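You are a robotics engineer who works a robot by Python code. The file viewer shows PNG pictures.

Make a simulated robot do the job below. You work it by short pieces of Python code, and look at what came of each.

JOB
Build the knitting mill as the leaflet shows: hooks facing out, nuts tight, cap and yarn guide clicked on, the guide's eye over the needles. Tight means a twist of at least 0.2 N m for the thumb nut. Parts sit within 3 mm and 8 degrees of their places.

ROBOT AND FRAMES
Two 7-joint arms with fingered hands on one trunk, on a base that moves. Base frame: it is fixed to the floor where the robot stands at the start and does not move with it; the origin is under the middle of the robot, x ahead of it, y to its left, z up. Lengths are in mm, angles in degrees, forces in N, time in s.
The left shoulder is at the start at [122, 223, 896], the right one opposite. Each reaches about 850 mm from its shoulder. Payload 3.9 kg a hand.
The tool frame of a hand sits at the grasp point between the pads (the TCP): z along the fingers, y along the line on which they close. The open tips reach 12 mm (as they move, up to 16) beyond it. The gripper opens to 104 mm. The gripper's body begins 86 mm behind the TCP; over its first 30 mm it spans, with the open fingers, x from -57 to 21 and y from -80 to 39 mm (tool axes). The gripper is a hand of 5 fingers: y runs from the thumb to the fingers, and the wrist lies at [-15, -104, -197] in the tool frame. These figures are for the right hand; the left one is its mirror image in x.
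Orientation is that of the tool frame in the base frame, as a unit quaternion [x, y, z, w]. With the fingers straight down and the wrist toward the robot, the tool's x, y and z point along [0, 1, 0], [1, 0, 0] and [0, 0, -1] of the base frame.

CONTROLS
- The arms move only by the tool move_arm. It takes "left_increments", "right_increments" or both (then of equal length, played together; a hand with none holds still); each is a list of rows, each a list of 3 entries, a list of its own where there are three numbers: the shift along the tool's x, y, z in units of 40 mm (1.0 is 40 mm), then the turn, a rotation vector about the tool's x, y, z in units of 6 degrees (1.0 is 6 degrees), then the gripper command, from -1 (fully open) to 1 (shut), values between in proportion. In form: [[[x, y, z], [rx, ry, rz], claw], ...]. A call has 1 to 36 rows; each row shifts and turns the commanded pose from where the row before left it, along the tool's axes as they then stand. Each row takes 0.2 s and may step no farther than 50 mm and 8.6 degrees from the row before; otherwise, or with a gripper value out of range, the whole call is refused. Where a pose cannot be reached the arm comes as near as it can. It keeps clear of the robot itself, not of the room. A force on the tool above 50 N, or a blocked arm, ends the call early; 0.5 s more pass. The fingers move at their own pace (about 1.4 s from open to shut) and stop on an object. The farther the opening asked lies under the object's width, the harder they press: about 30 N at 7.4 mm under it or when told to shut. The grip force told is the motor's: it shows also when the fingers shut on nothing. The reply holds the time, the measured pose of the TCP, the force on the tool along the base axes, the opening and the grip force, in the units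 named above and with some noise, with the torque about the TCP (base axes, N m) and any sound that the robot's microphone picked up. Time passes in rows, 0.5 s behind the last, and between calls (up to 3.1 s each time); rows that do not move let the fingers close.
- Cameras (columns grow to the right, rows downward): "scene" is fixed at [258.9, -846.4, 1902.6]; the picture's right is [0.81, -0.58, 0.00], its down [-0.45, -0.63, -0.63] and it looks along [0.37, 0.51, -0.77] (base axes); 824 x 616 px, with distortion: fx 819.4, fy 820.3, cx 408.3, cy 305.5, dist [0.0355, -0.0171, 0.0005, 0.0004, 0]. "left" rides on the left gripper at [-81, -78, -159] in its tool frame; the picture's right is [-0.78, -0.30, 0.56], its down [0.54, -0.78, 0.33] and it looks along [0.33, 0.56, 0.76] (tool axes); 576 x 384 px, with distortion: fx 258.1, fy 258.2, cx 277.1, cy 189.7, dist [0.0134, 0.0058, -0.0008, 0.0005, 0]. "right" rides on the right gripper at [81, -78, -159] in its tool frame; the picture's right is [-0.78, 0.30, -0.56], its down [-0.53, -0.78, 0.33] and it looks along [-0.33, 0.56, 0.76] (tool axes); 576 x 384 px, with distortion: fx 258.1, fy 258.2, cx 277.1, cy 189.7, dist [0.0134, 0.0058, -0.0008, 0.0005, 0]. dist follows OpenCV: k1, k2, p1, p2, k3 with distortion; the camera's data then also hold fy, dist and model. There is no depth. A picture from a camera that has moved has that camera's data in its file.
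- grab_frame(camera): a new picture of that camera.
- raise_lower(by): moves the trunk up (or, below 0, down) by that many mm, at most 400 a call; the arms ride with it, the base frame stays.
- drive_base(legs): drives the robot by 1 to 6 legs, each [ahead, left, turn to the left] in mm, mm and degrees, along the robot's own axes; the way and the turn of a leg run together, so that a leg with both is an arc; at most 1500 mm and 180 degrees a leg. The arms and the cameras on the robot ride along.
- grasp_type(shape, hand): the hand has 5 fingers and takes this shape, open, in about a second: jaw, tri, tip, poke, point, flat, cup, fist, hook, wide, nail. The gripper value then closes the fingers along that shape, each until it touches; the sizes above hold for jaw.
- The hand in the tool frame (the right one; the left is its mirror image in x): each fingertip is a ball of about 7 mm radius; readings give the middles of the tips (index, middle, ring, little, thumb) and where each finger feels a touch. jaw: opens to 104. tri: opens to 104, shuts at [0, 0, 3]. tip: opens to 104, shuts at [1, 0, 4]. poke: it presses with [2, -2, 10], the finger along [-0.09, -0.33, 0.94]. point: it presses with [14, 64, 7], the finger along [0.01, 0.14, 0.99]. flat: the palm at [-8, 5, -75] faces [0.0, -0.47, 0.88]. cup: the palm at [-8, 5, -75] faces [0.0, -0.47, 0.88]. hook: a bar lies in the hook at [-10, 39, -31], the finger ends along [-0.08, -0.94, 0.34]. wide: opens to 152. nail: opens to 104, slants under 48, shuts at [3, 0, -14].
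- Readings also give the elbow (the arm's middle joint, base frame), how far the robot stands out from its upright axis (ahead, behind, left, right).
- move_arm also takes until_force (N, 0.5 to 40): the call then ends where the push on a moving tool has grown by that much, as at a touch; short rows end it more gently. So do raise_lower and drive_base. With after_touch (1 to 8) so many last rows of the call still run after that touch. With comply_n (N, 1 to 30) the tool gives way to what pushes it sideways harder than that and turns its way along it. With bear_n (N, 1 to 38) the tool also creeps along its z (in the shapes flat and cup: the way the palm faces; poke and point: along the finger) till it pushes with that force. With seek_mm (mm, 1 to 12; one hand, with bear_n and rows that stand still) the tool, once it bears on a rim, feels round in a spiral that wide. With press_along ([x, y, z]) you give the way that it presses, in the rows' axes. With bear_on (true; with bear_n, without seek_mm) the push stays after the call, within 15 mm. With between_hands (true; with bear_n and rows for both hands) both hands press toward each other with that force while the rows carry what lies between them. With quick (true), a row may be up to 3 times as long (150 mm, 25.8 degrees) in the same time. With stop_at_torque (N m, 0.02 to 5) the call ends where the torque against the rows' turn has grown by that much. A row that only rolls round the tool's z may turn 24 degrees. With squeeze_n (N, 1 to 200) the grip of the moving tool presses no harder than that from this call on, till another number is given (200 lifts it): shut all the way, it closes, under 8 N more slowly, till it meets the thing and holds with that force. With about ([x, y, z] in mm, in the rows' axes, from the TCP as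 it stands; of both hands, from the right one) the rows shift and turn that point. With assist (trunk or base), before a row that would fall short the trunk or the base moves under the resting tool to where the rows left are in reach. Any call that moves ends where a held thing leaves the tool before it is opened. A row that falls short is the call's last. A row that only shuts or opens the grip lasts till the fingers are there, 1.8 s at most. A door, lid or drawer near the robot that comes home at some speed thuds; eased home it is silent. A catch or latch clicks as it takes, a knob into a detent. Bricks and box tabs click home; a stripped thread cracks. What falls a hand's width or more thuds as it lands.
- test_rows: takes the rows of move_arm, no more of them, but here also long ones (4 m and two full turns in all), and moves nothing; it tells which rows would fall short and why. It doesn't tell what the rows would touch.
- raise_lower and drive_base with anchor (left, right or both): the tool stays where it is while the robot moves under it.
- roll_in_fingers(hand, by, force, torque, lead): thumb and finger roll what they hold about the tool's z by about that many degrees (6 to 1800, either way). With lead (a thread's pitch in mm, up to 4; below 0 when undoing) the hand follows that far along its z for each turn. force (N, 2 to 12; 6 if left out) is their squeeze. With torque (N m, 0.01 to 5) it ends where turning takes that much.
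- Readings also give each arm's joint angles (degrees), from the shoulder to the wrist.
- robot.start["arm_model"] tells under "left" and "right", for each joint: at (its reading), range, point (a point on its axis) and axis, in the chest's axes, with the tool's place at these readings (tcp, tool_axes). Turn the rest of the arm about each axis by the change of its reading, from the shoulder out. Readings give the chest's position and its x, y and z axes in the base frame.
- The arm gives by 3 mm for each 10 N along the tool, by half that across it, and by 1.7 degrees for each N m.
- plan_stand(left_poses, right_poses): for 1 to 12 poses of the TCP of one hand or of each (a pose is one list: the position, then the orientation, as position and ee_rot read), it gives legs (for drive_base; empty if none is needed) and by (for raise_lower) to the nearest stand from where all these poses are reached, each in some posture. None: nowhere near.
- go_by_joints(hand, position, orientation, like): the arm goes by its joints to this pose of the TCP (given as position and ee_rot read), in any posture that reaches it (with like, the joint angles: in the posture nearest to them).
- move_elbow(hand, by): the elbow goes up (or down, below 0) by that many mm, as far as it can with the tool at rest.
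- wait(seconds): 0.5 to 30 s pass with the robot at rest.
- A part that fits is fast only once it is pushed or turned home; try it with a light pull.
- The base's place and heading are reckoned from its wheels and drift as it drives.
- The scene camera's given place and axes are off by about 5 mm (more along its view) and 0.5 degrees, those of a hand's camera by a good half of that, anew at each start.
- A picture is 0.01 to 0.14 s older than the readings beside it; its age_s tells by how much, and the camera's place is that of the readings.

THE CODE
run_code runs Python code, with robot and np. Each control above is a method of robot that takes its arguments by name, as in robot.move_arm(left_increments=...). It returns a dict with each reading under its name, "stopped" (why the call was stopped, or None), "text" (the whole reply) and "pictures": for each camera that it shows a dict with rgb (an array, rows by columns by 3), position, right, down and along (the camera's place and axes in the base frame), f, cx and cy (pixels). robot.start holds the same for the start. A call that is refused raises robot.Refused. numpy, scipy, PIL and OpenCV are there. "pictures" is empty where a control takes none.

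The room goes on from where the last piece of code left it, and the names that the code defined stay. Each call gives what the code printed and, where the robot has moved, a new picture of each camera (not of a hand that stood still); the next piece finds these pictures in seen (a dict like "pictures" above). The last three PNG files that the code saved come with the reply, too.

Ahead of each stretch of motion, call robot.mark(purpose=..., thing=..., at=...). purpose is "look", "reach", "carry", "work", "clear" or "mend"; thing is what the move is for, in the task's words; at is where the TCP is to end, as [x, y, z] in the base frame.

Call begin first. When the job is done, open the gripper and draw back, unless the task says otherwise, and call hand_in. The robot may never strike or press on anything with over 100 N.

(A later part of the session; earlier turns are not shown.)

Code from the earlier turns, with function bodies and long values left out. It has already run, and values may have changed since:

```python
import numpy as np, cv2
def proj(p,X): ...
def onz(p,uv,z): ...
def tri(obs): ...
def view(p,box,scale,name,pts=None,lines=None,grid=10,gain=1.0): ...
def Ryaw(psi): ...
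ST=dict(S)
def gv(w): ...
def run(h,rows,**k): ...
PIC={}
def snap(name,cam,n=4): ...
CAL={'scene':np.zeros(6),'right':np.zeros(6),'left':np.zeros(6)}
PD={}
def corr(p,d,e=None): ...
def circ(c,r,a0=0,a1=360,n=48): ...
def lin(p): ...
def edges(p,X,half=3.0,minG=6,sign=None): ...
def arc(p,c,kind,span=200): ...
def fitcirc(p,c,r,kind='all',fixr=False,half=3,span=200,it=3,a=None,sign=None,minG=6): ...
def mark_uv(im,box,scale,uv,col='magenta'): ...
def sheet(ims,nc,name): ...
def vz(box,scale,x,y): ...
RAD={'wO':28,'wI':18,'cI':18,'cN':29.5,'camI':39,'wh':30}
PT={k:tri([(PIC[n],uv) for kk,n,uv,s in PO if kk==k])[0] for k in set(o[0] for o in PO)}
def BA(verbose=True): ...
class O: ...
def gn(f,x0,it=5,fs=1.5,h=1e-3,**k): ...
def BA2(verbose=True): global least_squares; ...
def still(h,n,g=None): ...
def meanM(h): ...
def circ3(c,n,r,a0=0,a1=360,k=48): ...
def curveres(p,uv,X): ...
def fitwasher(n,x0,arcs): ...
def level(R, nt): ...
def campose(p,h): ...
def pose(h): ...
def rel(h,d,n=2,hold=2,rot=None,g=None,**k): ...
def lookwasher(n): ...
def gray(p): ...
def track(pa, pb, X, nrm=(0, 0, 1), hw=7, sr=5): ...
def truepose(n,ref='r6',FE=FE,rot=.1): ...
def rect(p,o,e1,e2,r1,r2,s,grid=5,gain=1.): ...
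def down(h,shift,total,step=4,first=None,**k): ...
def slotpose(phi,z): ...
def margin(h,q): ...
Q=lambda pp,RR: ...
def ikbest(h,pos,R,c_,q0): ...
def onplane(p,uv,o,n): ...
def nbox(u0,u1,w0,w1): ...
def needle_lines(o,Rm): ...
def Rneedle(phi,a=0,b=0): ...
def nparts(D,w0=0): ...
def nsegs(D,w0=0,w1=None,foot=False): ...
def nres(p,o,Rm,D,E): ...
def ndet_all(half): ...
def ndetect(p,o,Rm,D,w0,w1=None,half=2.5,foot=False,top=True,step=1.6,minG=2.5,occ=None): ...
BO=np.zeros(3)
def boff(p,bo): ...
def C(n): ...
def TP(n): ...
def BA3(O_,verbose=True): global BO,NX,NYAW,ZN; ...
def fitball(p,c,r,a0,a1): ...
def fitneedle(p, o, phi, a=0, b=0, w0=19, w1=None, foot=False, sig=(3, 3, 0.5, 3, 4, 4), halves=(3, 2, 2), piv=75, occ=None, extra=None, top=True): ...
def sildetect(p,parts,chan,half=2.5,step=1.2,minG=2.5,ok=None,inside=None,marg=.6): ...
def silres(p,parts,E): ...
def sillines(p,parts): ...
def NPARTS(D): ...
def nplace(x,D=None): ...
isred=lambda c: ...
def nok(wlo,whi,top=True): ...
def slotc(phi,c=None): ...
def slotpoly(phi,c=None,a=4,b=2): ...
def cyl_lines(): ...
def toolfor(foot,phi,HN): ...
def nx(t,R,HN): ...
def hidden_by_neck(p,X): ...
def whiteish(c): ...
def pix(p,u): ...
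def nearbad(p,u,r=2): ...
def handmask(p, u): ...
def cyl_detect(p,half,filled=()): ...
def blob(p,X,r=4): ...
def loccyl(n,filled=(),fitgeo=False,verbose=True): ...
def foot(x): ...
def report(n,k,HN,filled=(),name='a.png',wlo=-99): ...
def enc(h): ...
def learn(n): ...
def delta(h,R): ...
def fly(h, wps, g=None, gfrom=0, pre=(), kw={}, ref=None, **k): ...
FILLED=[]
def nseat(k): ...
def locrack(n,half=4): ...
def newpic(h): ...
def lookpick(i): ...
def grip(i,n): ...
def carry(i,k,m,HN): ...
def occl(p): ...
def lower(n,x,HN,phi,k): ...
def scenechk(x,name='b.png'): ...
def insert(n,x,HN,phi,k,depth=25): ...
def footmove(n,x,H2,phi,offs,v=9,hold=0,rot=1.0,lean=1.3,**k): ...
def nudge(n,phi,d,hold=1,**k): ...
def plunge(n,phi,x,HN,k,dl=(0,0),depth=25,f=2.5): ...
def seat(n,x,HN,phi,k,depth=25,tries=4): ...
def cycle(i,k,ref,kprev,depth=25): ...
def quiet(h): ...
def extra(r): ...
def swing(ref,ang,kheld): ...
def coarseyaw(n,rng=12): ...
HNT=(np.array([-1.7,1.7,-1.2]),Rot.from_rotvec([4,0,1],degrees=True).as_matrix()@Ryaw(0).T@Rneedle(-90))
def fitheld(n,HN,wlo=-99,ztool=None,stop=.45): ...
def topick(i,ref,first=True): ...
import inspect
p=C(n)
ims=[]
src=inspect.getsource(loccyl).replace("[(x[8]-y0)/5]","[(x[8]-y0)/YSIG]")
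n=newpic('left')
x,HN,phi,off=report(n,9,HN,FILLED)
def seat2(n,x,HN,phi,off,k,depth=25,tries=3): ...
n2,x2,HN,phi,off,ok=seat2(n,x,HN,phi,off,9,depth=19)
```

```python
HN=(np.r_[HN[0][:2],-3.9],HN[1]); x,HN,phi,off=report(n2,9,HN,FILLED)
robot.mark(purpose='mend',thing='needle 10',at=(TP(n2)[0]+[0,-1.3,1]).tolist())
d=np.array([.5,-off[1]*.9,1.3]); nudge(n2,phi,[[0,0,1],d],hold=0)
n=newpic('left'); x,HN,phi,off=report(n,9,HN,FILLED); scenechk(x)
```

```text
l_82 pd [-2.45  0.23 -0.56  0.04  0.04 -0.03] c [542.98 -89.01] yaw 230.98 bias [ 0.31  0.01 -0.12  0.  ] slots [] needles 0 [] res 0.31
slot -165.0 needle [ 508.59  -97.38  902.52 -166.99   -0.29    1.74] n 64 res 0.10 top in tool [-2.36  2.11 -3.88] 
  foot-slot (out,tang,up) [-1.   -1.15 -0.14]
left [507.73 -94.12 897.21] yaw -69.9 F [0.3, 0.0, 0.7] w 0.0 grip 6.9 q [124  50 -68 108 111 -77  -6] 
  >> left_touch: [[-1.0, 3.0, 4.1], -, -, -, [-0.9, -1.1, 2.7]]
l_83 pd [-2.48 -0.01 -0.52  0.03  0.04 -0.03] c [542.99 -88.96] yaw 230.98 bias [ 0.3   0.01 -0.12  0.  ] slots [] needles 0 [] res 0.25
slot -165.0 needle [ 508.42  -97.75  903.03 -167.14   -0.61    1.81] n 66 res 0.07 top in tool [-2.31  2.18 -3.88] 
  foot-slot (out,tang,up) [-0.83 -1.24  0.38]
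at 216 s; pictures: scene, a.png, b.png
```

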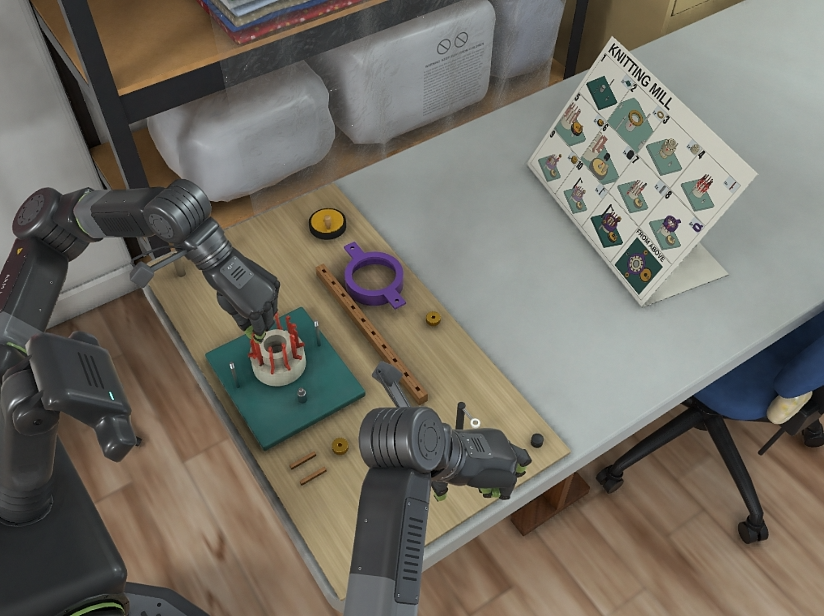

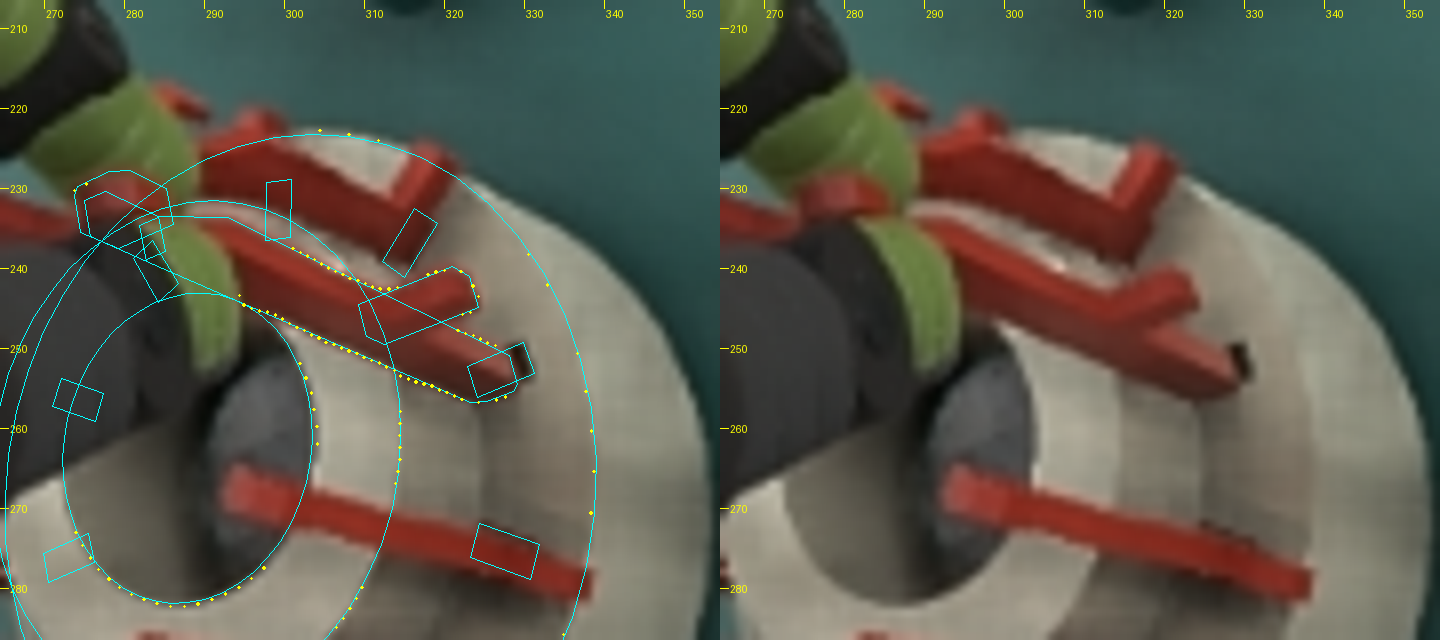

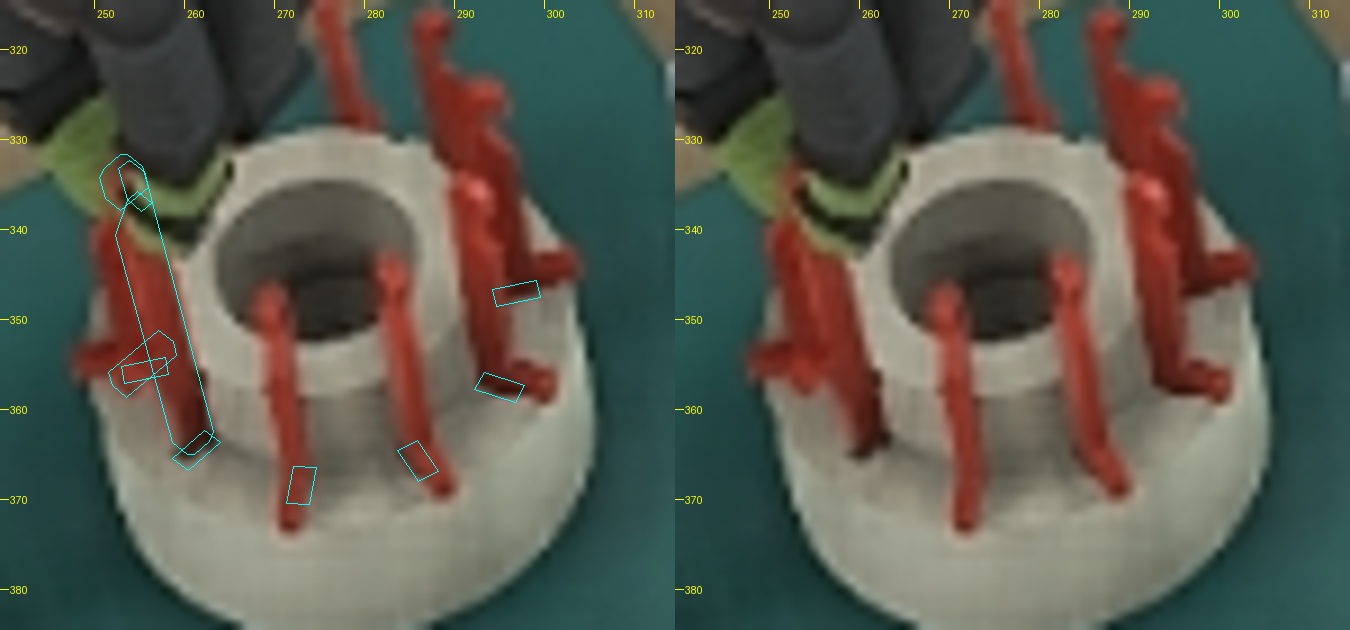

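```python
d=np.array([.3,1.15,.8]); nudge(n,phi,[d/2,d],hold=1)
n=newpic('left'); x,HN,phi,off=report(n,9,HN,FILLED); scenechk(x)
```

```text
left [506.86 -95.27 899.28] yaw -69.9 F [-0.9, -0.4, -0.8] w 0.0 grip 7.2 q [124  50 -68 108 111 -77  -6] 
  >> left_touch: [[-1.0, 3.4, 4.0], -, -, -, [-1.4, -0.6, 2.4]]
l_84 pd [-1.87 -0.11 -0.23  0.04  0.04 -0.05] c [542.98 -88.92] yaw 230.98 bias [ 0.32  0.03 -0.1   0.  ] slots [] needles 0 [] res 0.21
slot -165.0 needle [ 507.3   -99.22  904.58 -167.38   -0.7     1.91] n 45 res 0.08 top in tool [-2.25  2.34 -3.89] 
  foot-slot (out,tang,up) [ 0.47 -0.18  1.94]
at 217 s; pictures: scene, a.png, b.png
```

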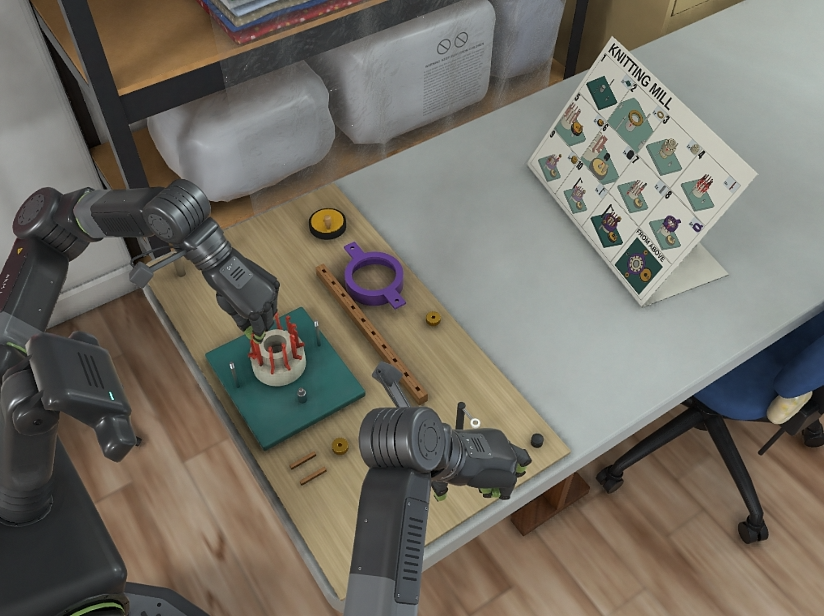

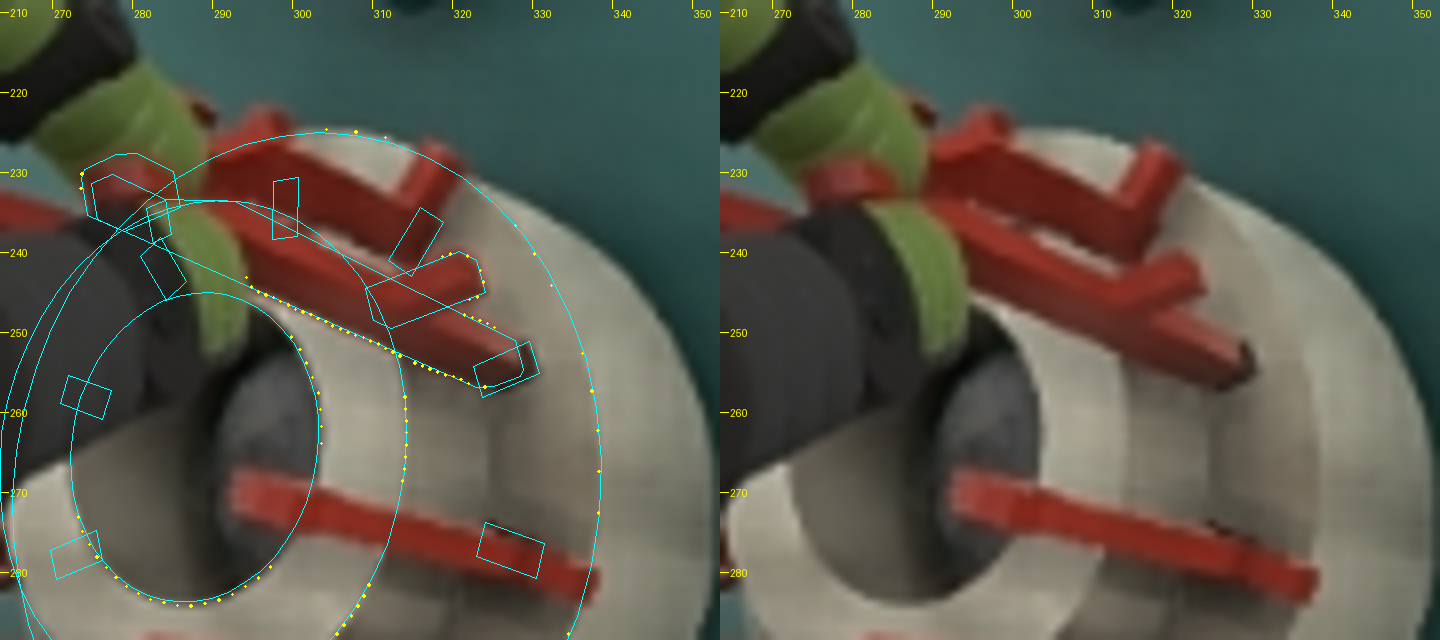

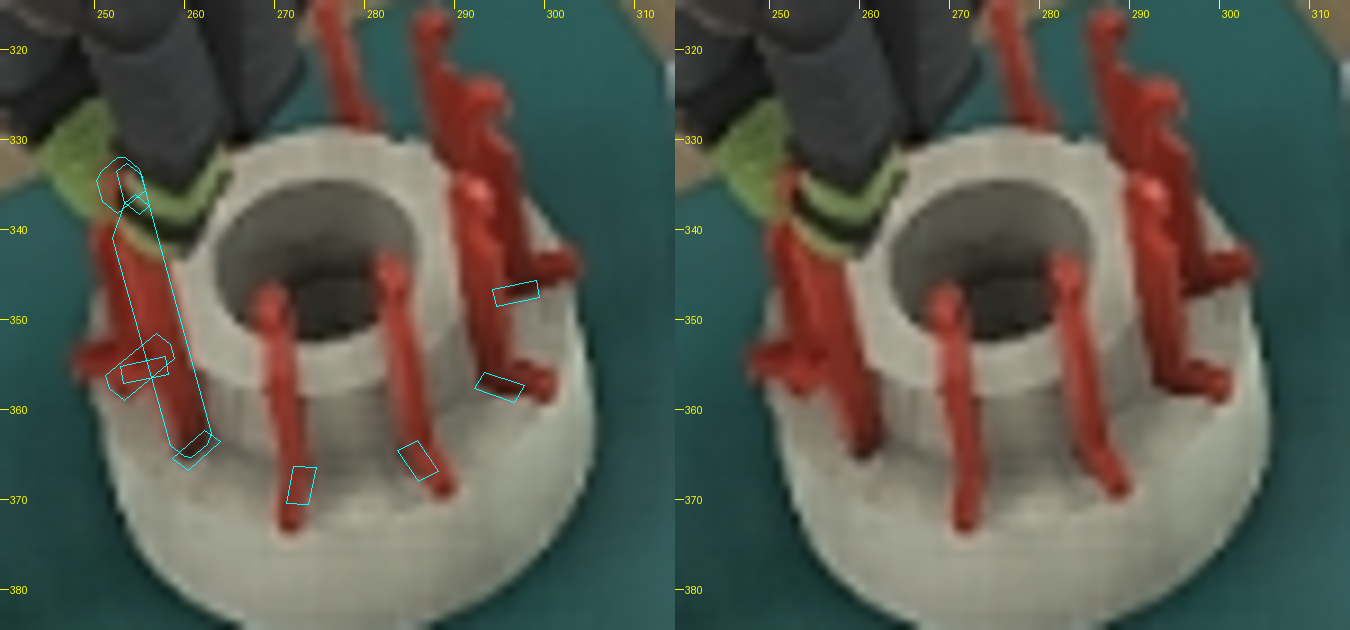

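```python
robot.mark(purpose='carry',thing='needle 10',at=(TP(n)[0]-[0,0,20]).tolist())
n2,x2,off,r=plunge(n,phi,x,HN,9,(-.3,.2),depth=18); scenechk(x2)
```

```text
left [506.84 -96.78 879.6 ] yaw -69.8 F [0.2, 0.7, 0.6] w 0.0 grip 6.8 q [122  51 -68 110 109 -75  -6] 
  >> left_touch: [[-1.0, 3.1, 4.2], -, -, -, [-0.9, -0.9, 3.7]]
l_85 pd [-3.1  -0.14 -0.34  0.01  0.03 -0.02] c [542.98 -88.92] yaw 230.98 bias [ 0.3   0.09 -0.17  0.  ] slots [] needles 0 [] res 0.17
slot -165.0 needle [ 508.21 -100.75  885.72 -166.6    -1.64    2.04] n 32 res 0.07 top in tool [-2.2   2.32 -3.89] 
  foot-slot (out,tang,up) [ -0.23   0.1  -16.88]
at 219 s; pictures: scene, left, a.png, b.png
```

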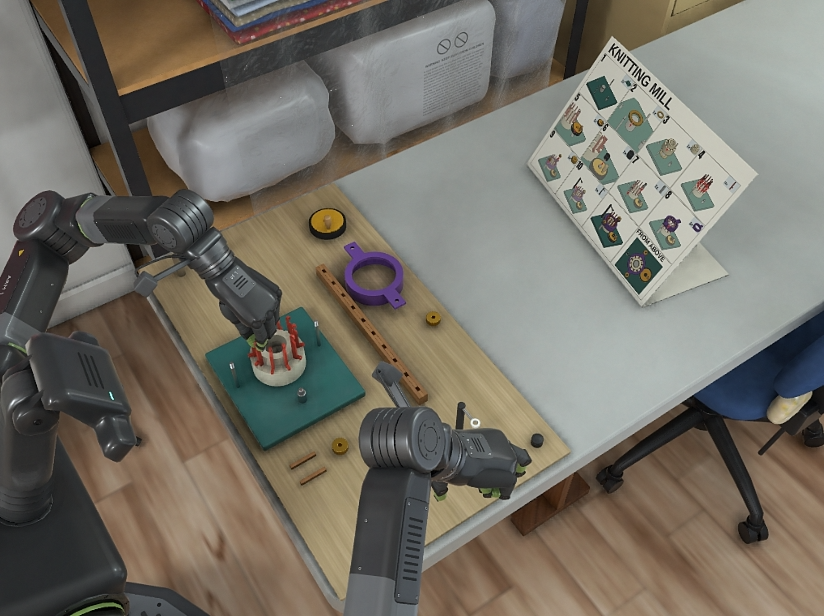

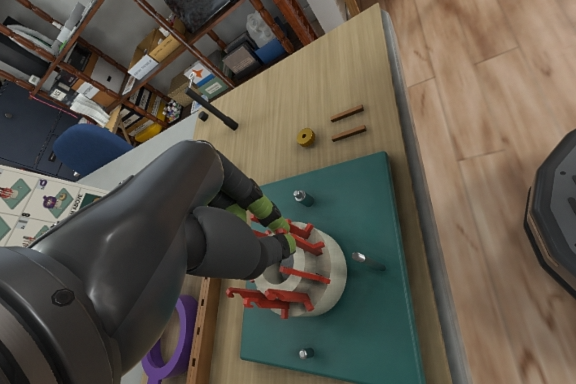

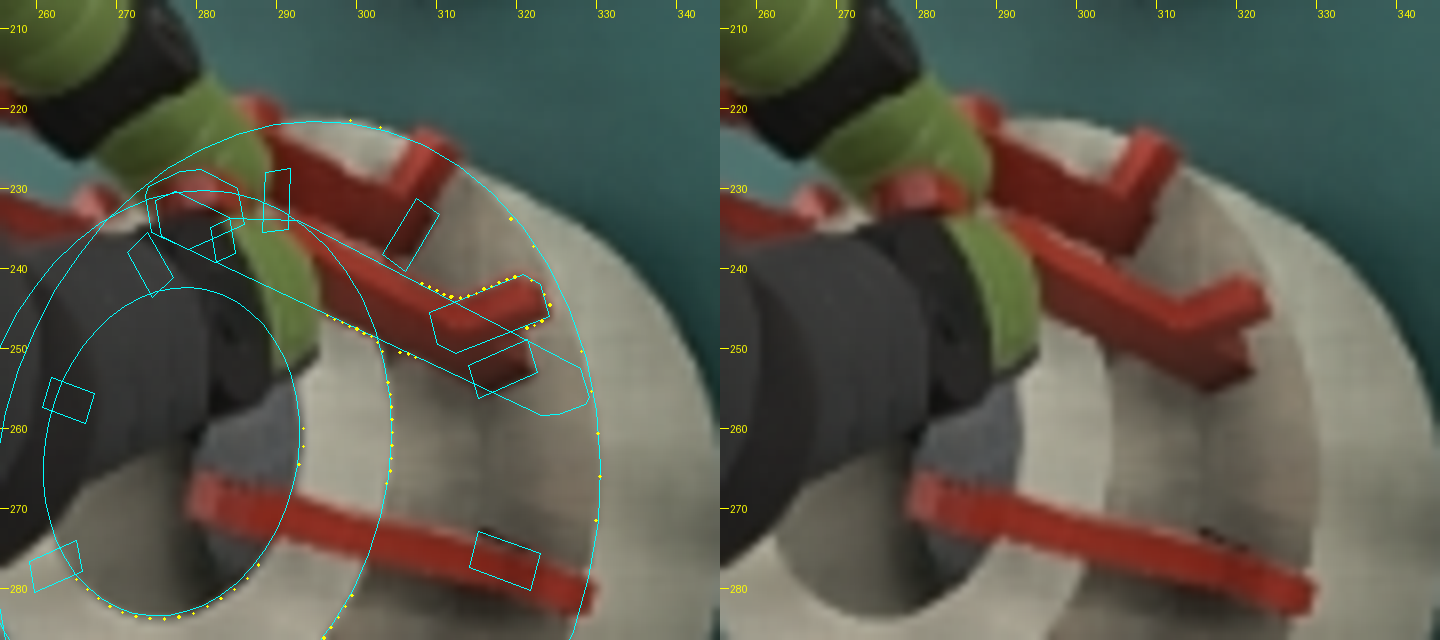

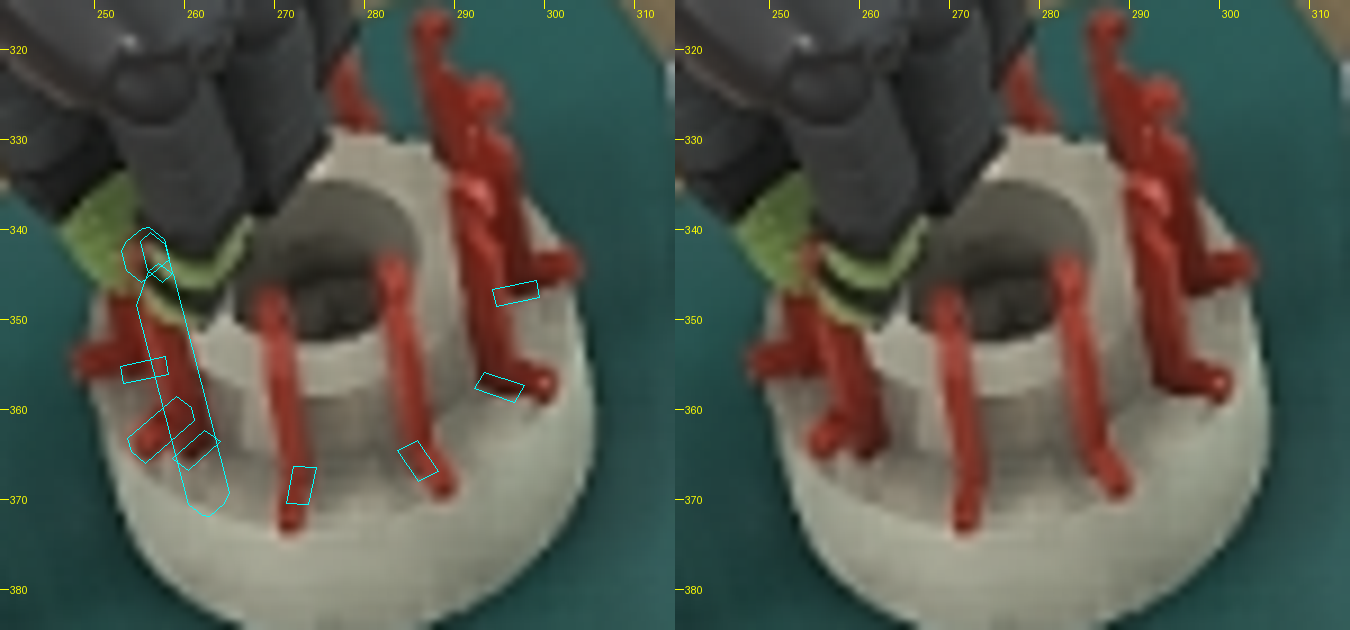

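```python
FILLED.append(9); t,R=TP(n2)
robot.mark(purpose='clear',thing='needle 10',at=(t+[0,0,30]).tolist())
run('left',still('left',1,gv(7)))
tg=np.array([775,130,865.]); Rg=Ryaw(-26)
robot.mark(purpose='reach',thing='crank wheel',at=[779,133,803])
fly('left',[(np.r_[t[:2],t[2]+8],R,8),(np.r_[t[:2],912],R),((t+tg)/2*[1,1,0]+[0,0,925],Ryaw(-45)),(tg+[-12,-10,22],Rg),(tg,Rg,20)],g=gv(40),gfrom=5,ref=n2,v=40)
nW=newpic('left'); snap('sc10','scene',8); ps=C('sc10')
view(ps,(240,305,330,395),9,'c.png',lines=sum([sillines(ps,nplace(nseat(k_))) for k_ in FILLED],[]))
view(ps,(240,305,330,410),8,'b.png')
```

```text
left [506.95 -96.86 879.5 ] yaw -69.8 F [0.4, 0.4, -0.3] w 5.0 grip 0.1 q [122  51 -68 110 109 -75  -6] 
  >> left_mean force: [-0.26, 0.12, 0.15] | right_mean force: [-0.08, -0.05, 0.14]
left [773.56 130.12 864.62] yaw -26.1 F [0.5, 0.2, -1.1] w 40.3 grip 0.0 q [124  34 -74  35  92 -76 -25]
at 224 s; pictures: scene, left, c.png, b.png
```

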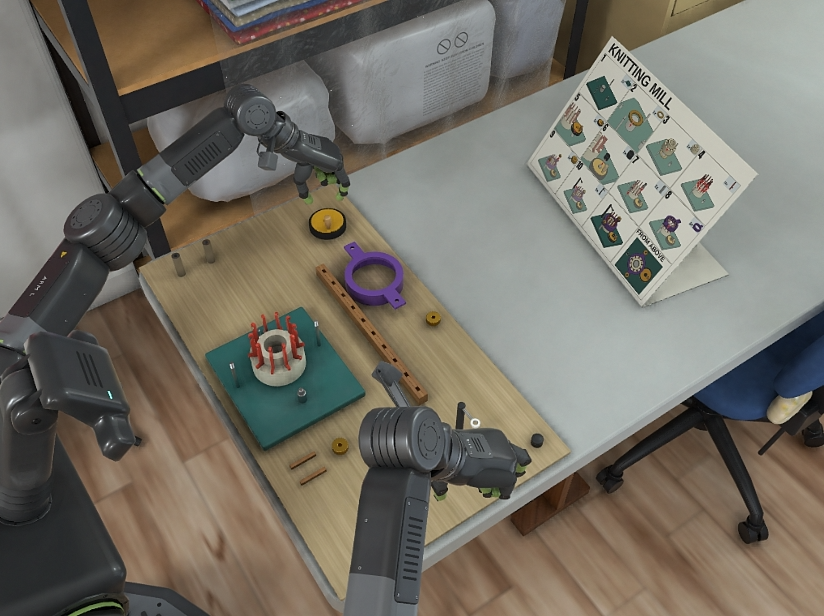

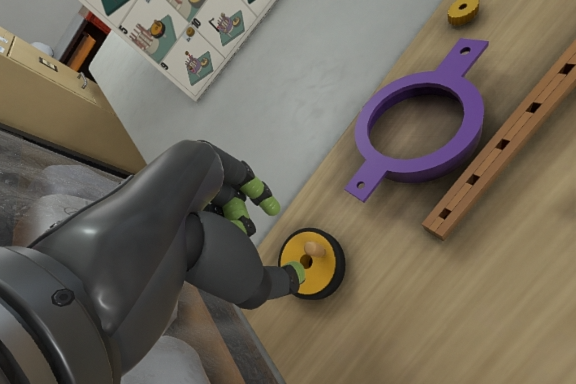

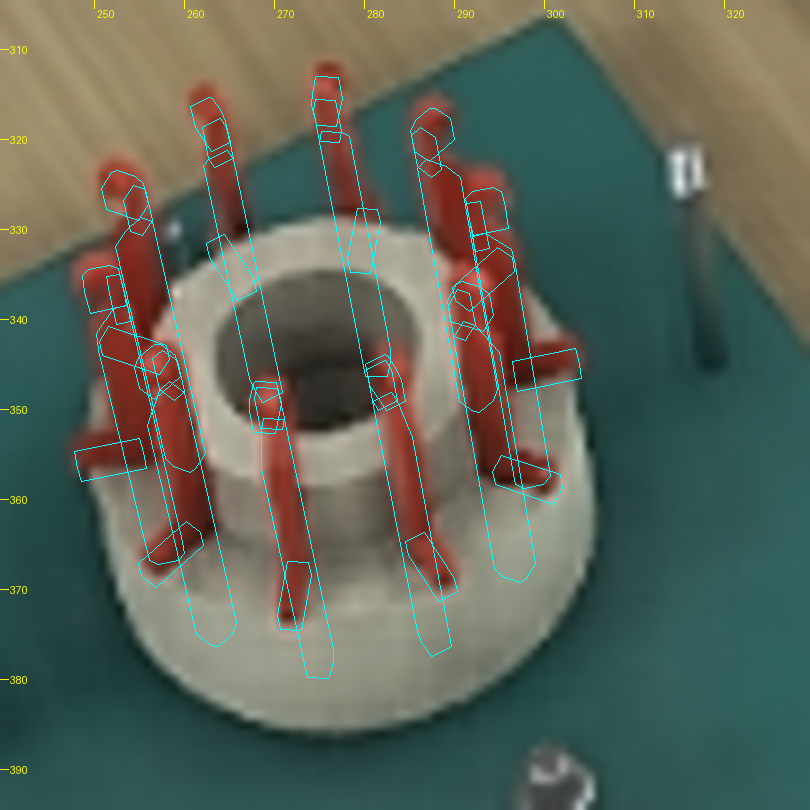

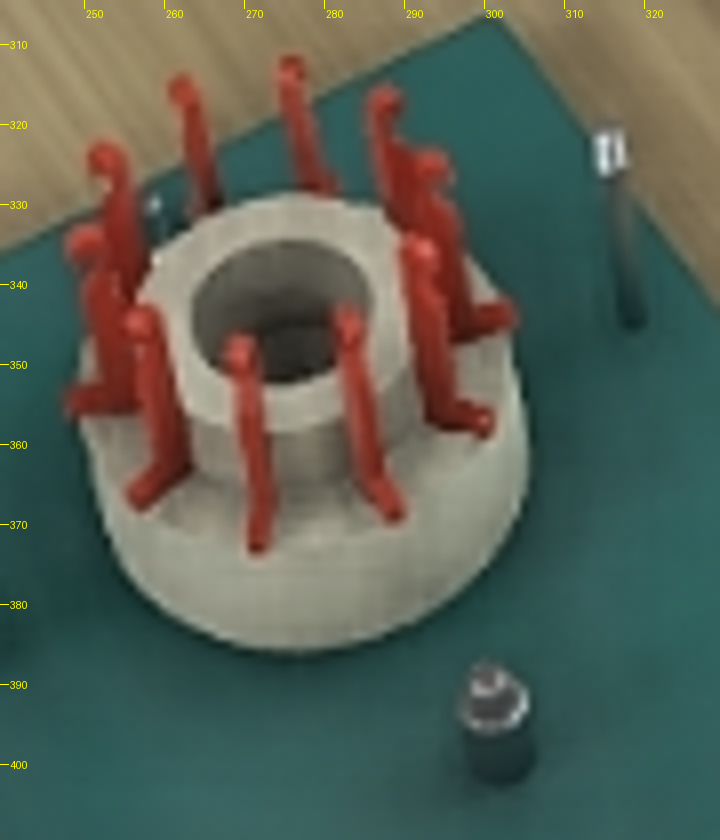

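```python
p=C(nW); view(p,(270,218,355,308),10,'a.png'); view(ps,(300,195,355,248),16,'b.png')
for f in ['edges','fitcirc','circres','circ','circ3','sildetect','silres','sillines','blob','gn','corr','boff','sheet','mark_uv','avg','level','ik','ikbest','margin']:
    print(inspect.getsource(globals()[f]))
print(RAD)
```

```text
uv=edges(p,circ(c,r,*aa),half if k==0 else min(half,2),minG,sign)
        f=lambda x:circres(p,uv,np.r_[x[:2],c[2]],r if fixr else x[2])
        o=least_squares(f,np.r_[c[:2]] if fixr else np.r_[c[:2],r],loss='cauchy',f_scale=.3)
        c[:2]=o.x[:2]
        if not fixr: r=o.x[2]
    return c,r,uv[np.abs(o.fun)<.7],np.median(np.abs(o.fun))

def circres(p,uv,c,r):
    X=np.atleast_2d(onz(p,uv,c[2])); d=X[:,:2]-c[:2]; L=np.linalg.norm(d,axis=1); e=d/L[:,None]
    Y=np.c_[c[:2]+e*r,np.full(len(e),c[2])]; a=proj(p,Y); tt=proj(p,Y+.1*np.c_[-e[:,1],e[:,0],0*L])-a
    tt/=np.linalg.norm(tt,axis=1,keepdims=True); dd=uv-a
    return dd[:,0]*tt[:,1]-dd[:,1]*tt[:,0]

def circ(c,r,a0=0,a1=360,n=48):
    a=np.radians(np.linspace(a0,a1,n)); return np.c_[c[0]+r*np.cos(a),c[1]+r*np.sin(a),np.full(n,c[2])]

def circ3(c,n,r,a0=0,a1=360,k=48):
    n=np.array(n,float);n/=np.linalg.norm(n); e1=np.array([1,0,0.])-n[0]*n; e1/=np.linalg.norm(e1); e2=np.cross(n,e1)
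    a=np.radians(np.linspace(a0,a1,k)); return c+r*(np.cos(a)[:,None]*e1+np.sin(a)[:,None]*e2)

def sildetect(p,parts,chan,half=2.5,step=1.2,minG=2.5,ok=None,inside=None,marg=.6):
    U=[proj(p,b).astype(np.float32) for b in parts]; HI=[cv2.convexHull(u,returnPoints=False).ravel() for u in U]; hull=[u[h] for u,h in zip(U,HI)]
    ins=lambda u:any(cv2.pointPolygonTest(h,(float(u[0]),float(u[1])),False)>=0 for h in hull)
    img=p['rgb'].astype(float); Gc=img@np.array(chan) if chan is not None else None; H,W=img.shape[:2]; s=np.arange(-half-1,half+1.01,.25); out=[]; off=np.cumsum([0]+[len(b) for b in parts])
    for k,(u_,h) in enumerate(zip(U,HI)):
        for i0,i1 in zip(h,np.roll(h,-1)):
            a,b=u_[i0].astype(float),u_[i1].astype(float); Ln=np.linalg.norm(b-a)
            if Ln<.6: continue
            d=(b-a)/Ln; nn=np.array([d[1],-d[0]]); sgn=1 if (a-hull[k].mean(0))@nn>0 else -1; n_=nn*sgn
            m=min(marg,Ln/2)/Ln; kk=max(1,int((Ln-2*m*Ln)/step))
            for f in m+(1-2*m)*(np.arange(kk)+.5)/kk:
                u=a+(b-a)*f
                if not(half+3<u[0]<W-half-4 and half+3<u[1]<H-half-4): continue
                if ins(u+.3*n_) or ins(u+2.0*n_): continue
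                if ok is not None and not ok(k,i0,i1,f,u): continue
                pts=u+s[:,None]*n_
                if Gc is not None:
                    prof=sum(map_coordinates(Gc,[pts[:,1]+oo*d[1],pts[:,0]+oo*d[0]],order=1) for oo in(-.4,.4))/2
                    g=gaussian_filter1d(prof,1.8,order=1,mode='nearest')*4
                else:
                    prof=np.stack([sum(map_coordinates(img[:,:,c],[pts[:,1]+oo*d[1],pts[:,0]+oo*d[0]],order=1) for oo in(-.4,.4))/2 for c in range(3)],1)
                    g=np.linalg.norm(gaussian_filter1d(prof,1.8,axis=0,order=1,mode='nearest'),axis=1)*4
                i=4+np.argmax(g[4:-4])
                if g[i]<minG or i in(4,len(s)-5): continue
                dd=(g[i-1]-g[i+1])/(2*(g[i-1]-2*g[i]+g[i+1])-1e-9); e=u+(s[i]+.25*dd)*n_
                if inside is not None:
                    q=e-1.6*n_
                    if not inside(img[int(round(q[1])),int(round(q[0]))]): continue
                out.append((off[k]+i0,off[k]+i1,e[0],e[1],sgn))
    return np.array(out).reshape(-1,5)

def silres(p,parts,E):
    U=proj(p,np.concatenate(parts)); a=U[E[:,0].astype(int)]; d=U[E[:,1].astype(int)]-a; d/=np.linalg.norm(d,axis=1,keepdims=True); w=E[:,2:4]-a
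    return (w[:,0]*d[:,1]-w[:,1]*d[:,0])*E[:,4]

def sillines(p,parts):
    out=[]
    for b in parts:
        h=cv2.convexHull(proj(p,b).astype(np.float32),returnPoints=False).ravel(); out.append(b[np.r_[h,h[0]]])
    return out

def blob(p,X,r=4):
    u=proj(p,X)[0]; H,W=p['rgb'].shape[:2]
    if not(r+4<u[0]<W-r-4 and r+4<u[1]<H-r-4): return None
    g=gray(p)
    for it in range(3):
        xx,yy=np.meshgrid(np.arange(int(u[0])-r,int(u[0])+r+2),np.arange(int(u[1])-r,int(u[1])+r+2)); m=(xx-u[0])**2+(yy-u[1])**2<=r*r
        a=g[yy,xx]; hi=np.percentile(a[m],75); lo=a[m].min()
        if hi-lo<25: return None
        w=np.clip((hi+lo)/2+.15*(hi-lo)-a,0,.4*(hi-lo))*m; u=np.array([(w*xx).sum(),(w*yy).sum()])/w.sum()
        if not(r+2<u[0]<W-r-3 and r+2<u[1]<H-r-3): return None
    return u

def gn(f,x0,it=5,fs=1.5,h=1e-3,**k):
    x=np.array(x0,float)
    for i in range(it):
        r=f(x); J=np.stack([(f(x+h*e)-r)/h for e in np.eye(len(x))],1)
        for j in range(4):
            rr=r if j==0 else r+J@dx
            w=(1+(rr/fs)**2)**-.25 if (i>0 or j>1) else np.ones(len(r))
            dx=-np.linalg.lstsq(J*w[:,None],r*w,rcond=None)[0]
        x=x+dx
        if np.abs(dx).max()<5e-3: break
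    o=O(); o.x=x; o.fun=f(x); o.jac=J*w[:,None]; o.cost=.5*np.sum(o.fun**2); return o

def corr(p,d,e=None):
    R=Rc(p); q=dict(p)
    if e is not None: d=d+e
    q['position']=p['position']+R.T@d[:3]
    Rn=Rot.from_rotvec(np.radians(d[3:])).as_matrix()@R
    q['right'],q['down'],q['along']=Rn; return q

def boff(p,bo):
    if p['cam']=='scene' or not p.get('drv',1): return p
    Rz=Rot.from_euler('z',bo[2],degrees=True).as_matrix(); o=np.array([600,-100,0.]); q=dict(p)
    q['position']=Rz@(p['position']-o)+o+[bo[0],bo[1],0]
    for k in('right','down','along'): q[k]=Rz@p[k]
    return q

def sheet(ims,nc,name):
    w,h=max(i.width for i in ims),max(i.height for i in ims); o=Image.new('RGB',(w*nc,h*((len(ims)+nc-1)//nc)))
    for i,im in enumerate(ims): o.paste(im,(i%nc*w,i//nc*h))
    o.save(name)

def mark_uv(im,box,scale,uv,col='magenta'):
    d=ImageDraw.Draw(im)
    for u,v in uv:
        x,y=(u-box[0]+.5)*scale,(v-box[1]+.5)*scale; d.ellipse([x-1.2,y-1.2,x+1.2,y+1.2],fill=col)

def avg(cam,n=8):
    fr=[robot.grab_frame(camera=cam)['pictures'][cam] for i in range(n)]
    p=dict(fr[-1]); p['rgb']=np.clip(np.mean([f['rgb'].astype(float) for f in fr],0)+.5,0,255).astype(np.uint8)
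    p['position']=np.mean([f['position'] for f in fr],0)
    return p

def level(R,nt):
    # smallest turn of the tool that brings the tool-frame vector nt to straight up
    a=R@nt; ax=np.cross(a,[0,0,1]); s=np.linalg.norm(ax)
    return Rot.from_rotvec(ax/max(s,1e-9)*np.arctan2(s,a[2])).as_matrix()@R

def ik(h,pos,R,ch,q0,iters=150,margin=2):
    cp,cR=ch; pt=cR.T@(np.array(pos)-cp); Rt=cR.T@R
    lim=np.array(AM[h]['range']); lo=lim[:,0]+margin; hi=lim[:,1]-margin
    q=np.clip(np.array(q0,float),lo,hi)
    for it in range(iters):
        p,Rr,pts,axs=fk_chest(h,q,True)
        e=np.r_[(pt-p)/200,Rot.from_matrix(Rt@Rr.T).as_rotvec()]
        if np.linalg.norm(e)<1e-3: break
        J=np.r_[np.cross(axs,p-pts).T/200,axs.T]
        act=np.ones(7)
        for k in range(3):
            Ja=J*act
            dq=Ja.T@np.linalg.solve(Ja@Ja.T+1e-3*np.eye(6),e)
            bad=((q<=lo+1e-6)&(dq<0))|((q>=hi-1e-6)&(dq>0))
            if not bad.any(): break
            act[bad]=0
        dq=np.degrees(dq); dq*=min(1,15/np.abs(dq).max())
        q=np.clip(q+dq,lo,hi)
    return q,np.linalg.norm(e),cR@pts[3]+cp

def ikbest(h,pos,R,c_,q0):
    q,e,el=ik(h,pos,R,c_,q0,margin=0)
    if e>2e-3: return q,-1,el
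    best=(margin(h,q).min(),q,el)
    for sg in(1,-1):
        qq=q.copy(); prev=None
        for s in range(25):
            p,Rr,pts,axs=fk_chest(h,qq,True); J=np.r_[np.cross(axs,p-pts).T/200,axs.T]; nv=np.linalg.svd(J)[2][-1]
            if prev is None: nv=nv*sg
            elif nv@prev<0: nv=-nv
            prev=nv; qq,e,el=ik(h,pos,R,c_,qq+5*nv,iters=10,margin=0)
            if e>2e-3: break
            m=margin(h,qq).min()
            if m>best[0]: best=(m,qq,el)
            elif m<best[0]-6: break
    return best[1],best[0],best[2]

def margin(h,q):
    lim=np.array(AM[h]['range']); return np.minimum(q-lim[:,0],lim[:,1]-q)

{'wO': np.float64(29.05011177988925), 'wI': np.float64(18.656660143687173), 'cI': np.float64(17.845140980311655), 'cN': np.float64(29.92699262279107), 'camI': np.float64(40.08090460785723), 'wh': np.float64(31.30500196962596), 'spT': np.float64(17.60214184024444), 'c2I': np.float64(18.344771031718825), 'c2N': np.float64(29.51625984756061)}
at 224 s; pictures: a.png, b.png
```

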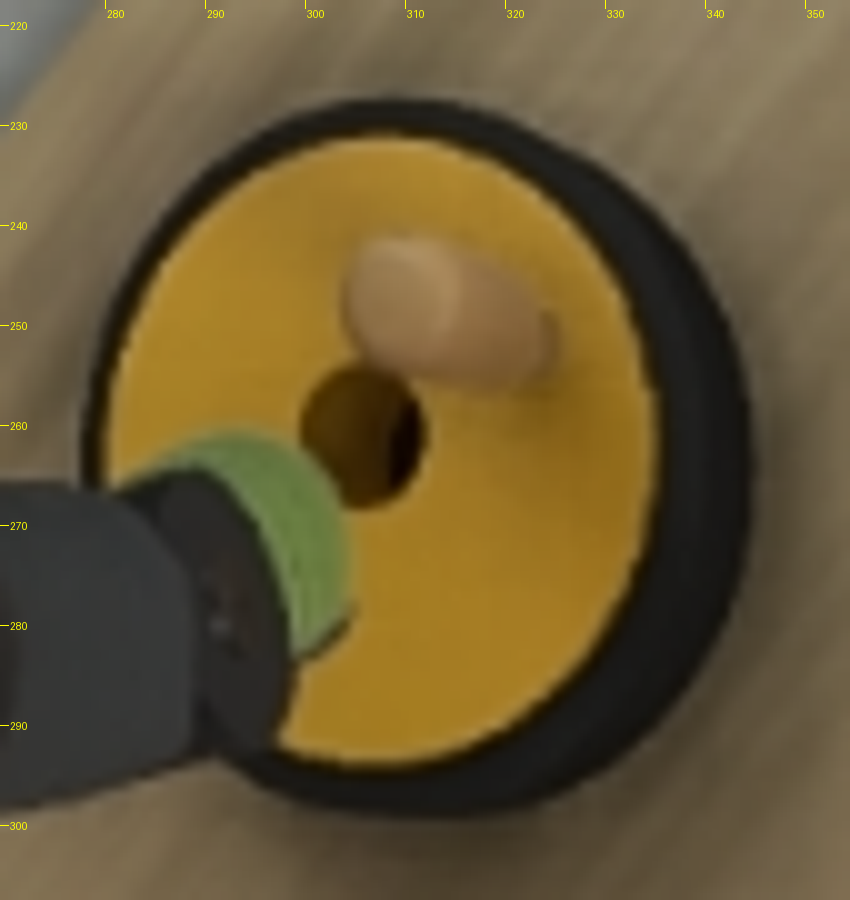

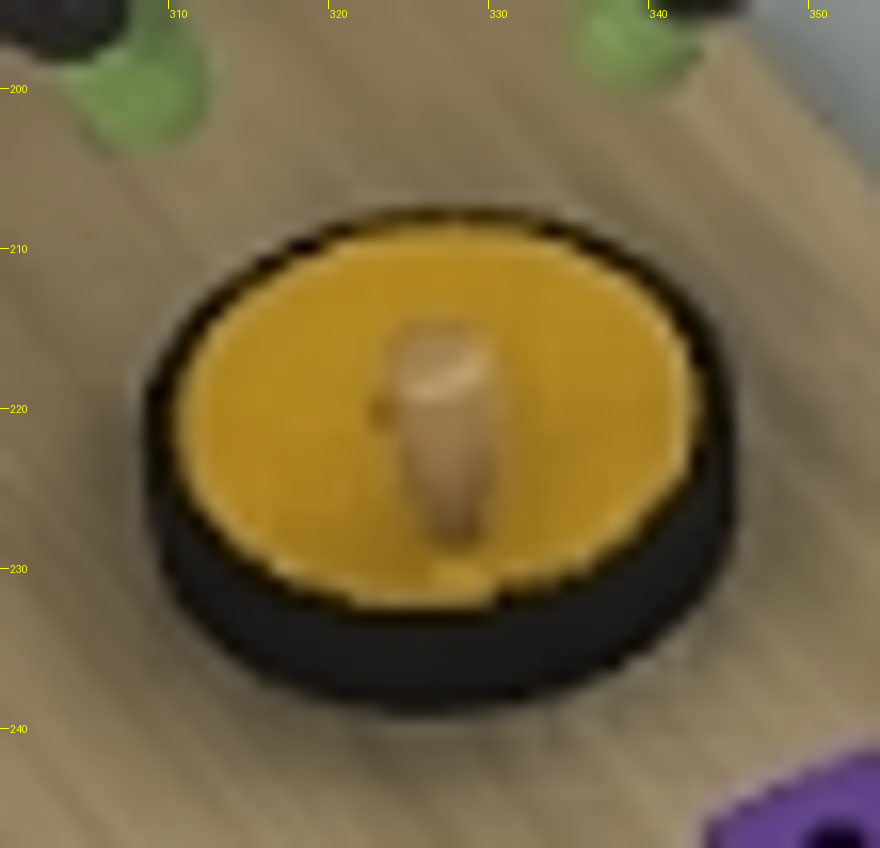

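```python
def curveres(p,pts,uv):
    # signed distance (px) of the image points uv from the projected polyline pts
    if len(uv)==0: return np.zeros(0)
    U=proj(p,pts); a=U[:-1]; d=U[1:]-a; L2=(d*d).sum(1)+1e-12
    w=uv[:,None,:]-a[None]; f=np.clip((w*d[None]).sum(2)/L2,0,1); D=w-f[...,None]*d[None]; i=np.argmin((D*D).sum(2),1); k=np.arange(len(uv))
    return (w[k,i,0]*d[i,1]-w[k,i,1]*d[i,0])/np.sqrt(L2[i])
def cylpts(c,r,h0,h1,n=(0,0,1),k=40,r1=None):
    n=np.array(n,float); n/=np.linalg.norm(n); c=np.array(c,float)
    return np.r_[circ3(c+h0*n,n,r,k=k+1)[:-1],circ3(c+h1*n,n,r if r1 is None else r1,k=k+1)[:-1]]
PD[nW]=np.zeros(6); p=C(nW); ps=C('sc10')
print(tri([(p,np.array([309.3,247.3])),(ps,np.array([326.6,216.7]))]))
print(onz(p,np.array([305.8,261.2]),781.5),onz(p,np.array([309.3,247.3]),808),onz(ps,np.array([326.6,216.7]),808),onz(p,np.array([321,251.5]),783),onz(ps,np.array([327.8,227]),783))
for q in(p,ps):
    c,r,uv,res=fitcirc(q,PT['wh'].copy(),31.3); print(c,r,len(uv),res)
```

```text
(array([775.01, 129.02, 814.31]), array([-0.43, -0.27, -0.74,  0.81]))
[786.07 148.16 781.5 ] [777.86 130.12 808.  ] [780.33 135.72 808.  ] [778.07 130.14 783.  ] [779.4  133.38 783.  ]
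[786.18 148.23 781.53] 31.06513363190439 41 0.18081771336910737
[788.07 150.86 781.53] 31.426172781286603 48 0.09056477413335451
at 224 s; pictures: none, as the robot has not moved
```

```python
def green(p,u,r=2):
    a=p['rgb'][max(0,int(u[1])-r):int(u[1])+r+2,max(0,int(u[0])-r):int(u[0])+r+2].astype(float)
    return a.size==0 or ((a[...,1]>1.12*a[...,0])&(a[...,1]>1.4*a[...,2])&(a[...,1]>50)).any()
def bundle(P,feats,free=(),halves=(4,3,2,1.5),pdsig=(1.5,.15),extra=None,verbose=True,reset=True):
    """P: {name:(value,sigma)}; feats: list of dict(n=picture,kind='c'|'s'|'p',f=lambda v:..,sig,ok,sign,uv,chan)"""
    names=list(P); sizes=[np.size(P[k][0]) for k in names]; x0=np.concatenate([np.atleast_1d(np.array(P[k][0],float)) for k in names])
    sg=np.concatenate([np.broadcast_to(np.array(P[k][1],float),(s,)) for k,s in zip(names,sizes)]); N=len(x0); free=list(free)
    for n in free:
        if reset or n not in PD: PD[n]=np.zeros(6)
    pb={n:corr(boff(PIC[n],BO),CAL[PIC[n]['cam']]) for n in free}
    def un(x):
        v={};i=0
        for k,s in zip(names,sizes): v[k]=x[i] if np.ndim(P[k][0])==0 else x[i:i+s]; i+=s
        return v
    fx={F['n']:C(F['n']) for F in feats if F['n'] not in free}
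    def pics(x): return {**fx,**{n:corr(pb[n],x[N+6*j:N+6*j+6]) for j,n in enumerate(free)}}
    x=np.r_[x0,np.concatenate([PD[n] for n in free]) if free else []]
    def one(F,v,Q):
        q=Q[F['n']]
        if F['kind']=='c': return (curveres(q,F['f'](v),F['E'])-F.get('b',0))/F.get('sig',.4)
        if F['kind']=='s': return (silres(q,F['f'](v),F['E'])-F.get('b',0))/F.get('sig',.4) if len(F['E']) else np.zeros(0)
        return (proj(q,F['f'](v))[0]-F['uv'])/F.get('sig',.5)
    for hf in halves:
        v=un(x); Q=pics(x)
        for F in feats:
            q=Q[F['n']]; ok=F.get('ok',lambda u:True); h_=min(hf,F.get('half',9))
            if F['kind']=='c':
                E=edges(q,F['f'](v),h_,F.get('minG',6),F.get('sign')); F['E']=np.array([u for u in E if ok(u) and not green(q,u)]).reshape(-1,2)
            elif F['kind']=='s':
                F['E']=sildetect(q,F['f'](v),F.get('chan'),h_,step=F.get('step',1.3),minG=F.get('minG',4),ok=lambda k,a,b,f_,u:ok(u) and not green(q,u),inside=F.get('inside'),marg=.3)
        def f(x):
            v=un(x); Q=pics(x); out=[one(F,v,Q) for F in feats]+[(x[:N]-x0)/sg]
            for j in range(len(free)): out.append(x[N+6*j:N+6*j+6]/np.repeat(pdsig,3))
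            if extra is not None: out.append(extra(v,Q))
            return np.concatenate(out)
        o=gn(f,x,it=3,fs=1.2); x=o.x
    for j,n in enumerate(free): PD[n]=x[N+6*j:N+6*j+6]
    v=un(x); Q=pics(x)
    try: sd=un(np.sqrt(np.diag(np.linalg.inv(o.jac.T@o.jac)))[:N])
    except Exception: sd=None
    if verbose:
        for k in names: print('  ',k,np.round(v[k],2),'+-',np.round(sd[k],2) if sd else '')
        for n in free: print('   pd',n,PD[n])
        print('   feats',[(F['n'],F.get('t',F['kind']),len(one(F,v,Q)),round(float(np.median(abs(one(F,v,Q))))*F.get('sig',.4),2) if len(one(F,v,Q)) else None) for F in feats])
    return v
def showfit(v,feats,n,box,scale,name=None,gain=1.):
    p=C(n); L=[]; U=[]
    for F in feats:
        if F['n']!=n: continue
        if F['kind']=='c': L.append(F['f'](v)); U+=list(F['E'])
        elif F['kind']=='s': L+=sillines(p,F['f'](v)); U+=list(F['E'][:,2:4])
        else: U.append(F['uv'])
    im=view(p,box,scale,None,lines=L,gain=gain); mark_uv(im,box,scale,U,'red')
    if name: im.save(name)
    return im
def knob(v,c=None): return [np.r_[circ3(np.r_[v['k'],v['kz']],[0,0,1],v['kr']-1,k=25)[:-1],cylpts(np.r_[v['k'],v['kz']],v['kr'],-1.5,-18,k=24),circ3(np.r_[v['k'],v['c'][2]+1],[0,0,1],3.5,k=25)[:-1]]]
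nothand=lambda u:not(u[0]<300 and u[1]>258)
P=dict(c=(PT['wh'],3),ry=(31.3,1),rh=(7.2,1),rt=(35.5,1),zb=(760.5,3),zt=(781,2),k=([779.5,133],4),kz=(808,4),kr=(6.5,1),cam=(PT['cam'],.5),rc=(40.08,.3))
fe=[]
for n_ in(nW,'sc10'):
    ok=nothand if n_==nW else (lambda u:True)
    fe+=[dict(n=n_,kind='c',t='yel',f=lambda v:circ(v['c'],v['ry'],n=70),ok=ok),
         dict(n=n_,kind='s',t='tyre',f=lambda v:[cylpts(np.r_[v['c'][:2],0],v['rt'],v['zb'],v['zt'],k=48)],ok=ok,chan=[.33,.33,.33],step=2.5),
         dict(n=n_,kind='s',t='knob',f=knob,ok=lambda u:not(u[1]>252 and u[0]<313),half=2.5,sig=.6,minG=3),
         dict(n=n_,kind='c',t='cam',f=lambda v:circ(v['cam'],v['rc'],n=70),sig=.7)]
fe.append(dict(n=nW,kind='c',t='hole',f=lambda v:circ(v['c'],v['rh'],n=30),ok=lambda u:u[1]>255.5))
fe.append(dict(n=nW,kind='p',t='nutA',f=lambda v:PT['nutA'],uv=blob(p,PT['nutA'],4),sig=.7))
v=bundle(P,fe,free=[nW]); vW=v
sheet([showfit(v,fe,nW,(270,218,355,308),8),showfit(v,fe,'sc10',(303,200,351,245),15)],2,'a.png')
```

```text
Traceback (most recent call last):
  File "code91", line 36, in bundle
    o=gn(f,x,it=3,fs=1.2); x=o.x
  File "code11", line 6, in gn
    r=f(x); J=np.stack([(f(x+h*e)-r)/h for e in np.eye(len(x))],1)
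  File "code91", line 32, in f
    v=un(x); Q=pics(x); out=[one(F,v,Q) for F in feats]+[(x[:N]-x0)/sg]
                             ~~~^^^^^^^
  File "code91", line 22, in one
    return (proj(q,F['f'](v))[0]-F['uv'])/F.get('sig',.5)
            ~~~~~~~~~~~~~~~~~~~~^~~~~~~~
TypeError: unsupported operand type(s) for -: 'float' and 'NoneType'
at 224 s; pictures: none, as the robot has not moved
```

```python
fe=fe[:-1]
v=bundle(P,fe,free=[nW]); vW=v
sheet([showfit(v,fe,nW,(270,218,355,308),8),showfit(v,fe,'sc10',(303,200,351,245),15)],2,'a.png'); print(TP(nW)[0]-enc('left')[0])
```

```text
c [788.35 151.31 781.13] +- [0.22 0.38 0.43]
   ry 31.38 +- 0.09
   rh 7.19 +- 0.11
   rt 35.8 +- 0.13
   zb 765.58 +- 0.5
   zt 780.58 +- 0.51
   k [779.82 132.94] +- [0.32 0.39]
   kz 808.55 +- 0.76
   kr 6.45 +- 0.12
   cam [781.39 -18.65 789.46] +- [0.24 0.29 0.37]
   rc 40.2 +- 0.09
   pd l_86 [-3.3   0.05 -0.36  0.18 -0.04 -0.05]
   feats [('l_86', 'yel', 54, 0.2), ('l_86', 'tyre', 40, 0.12), ('l_86', 'knob', 31, 0.42), ('l_86', 'cam', 70, 0.17), ('sc10', 'yel', 70, 0.08), ('sc10', 'tyre', 50, 0.09), ('sc10', 'knob', 19, 0.29), ('sc10', 'cam', 69, 0.09), ('l_86', 'hole', 17, 0.12)]
[2.2  0.13 2.98]
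at 224 s; pictures: a.png
```

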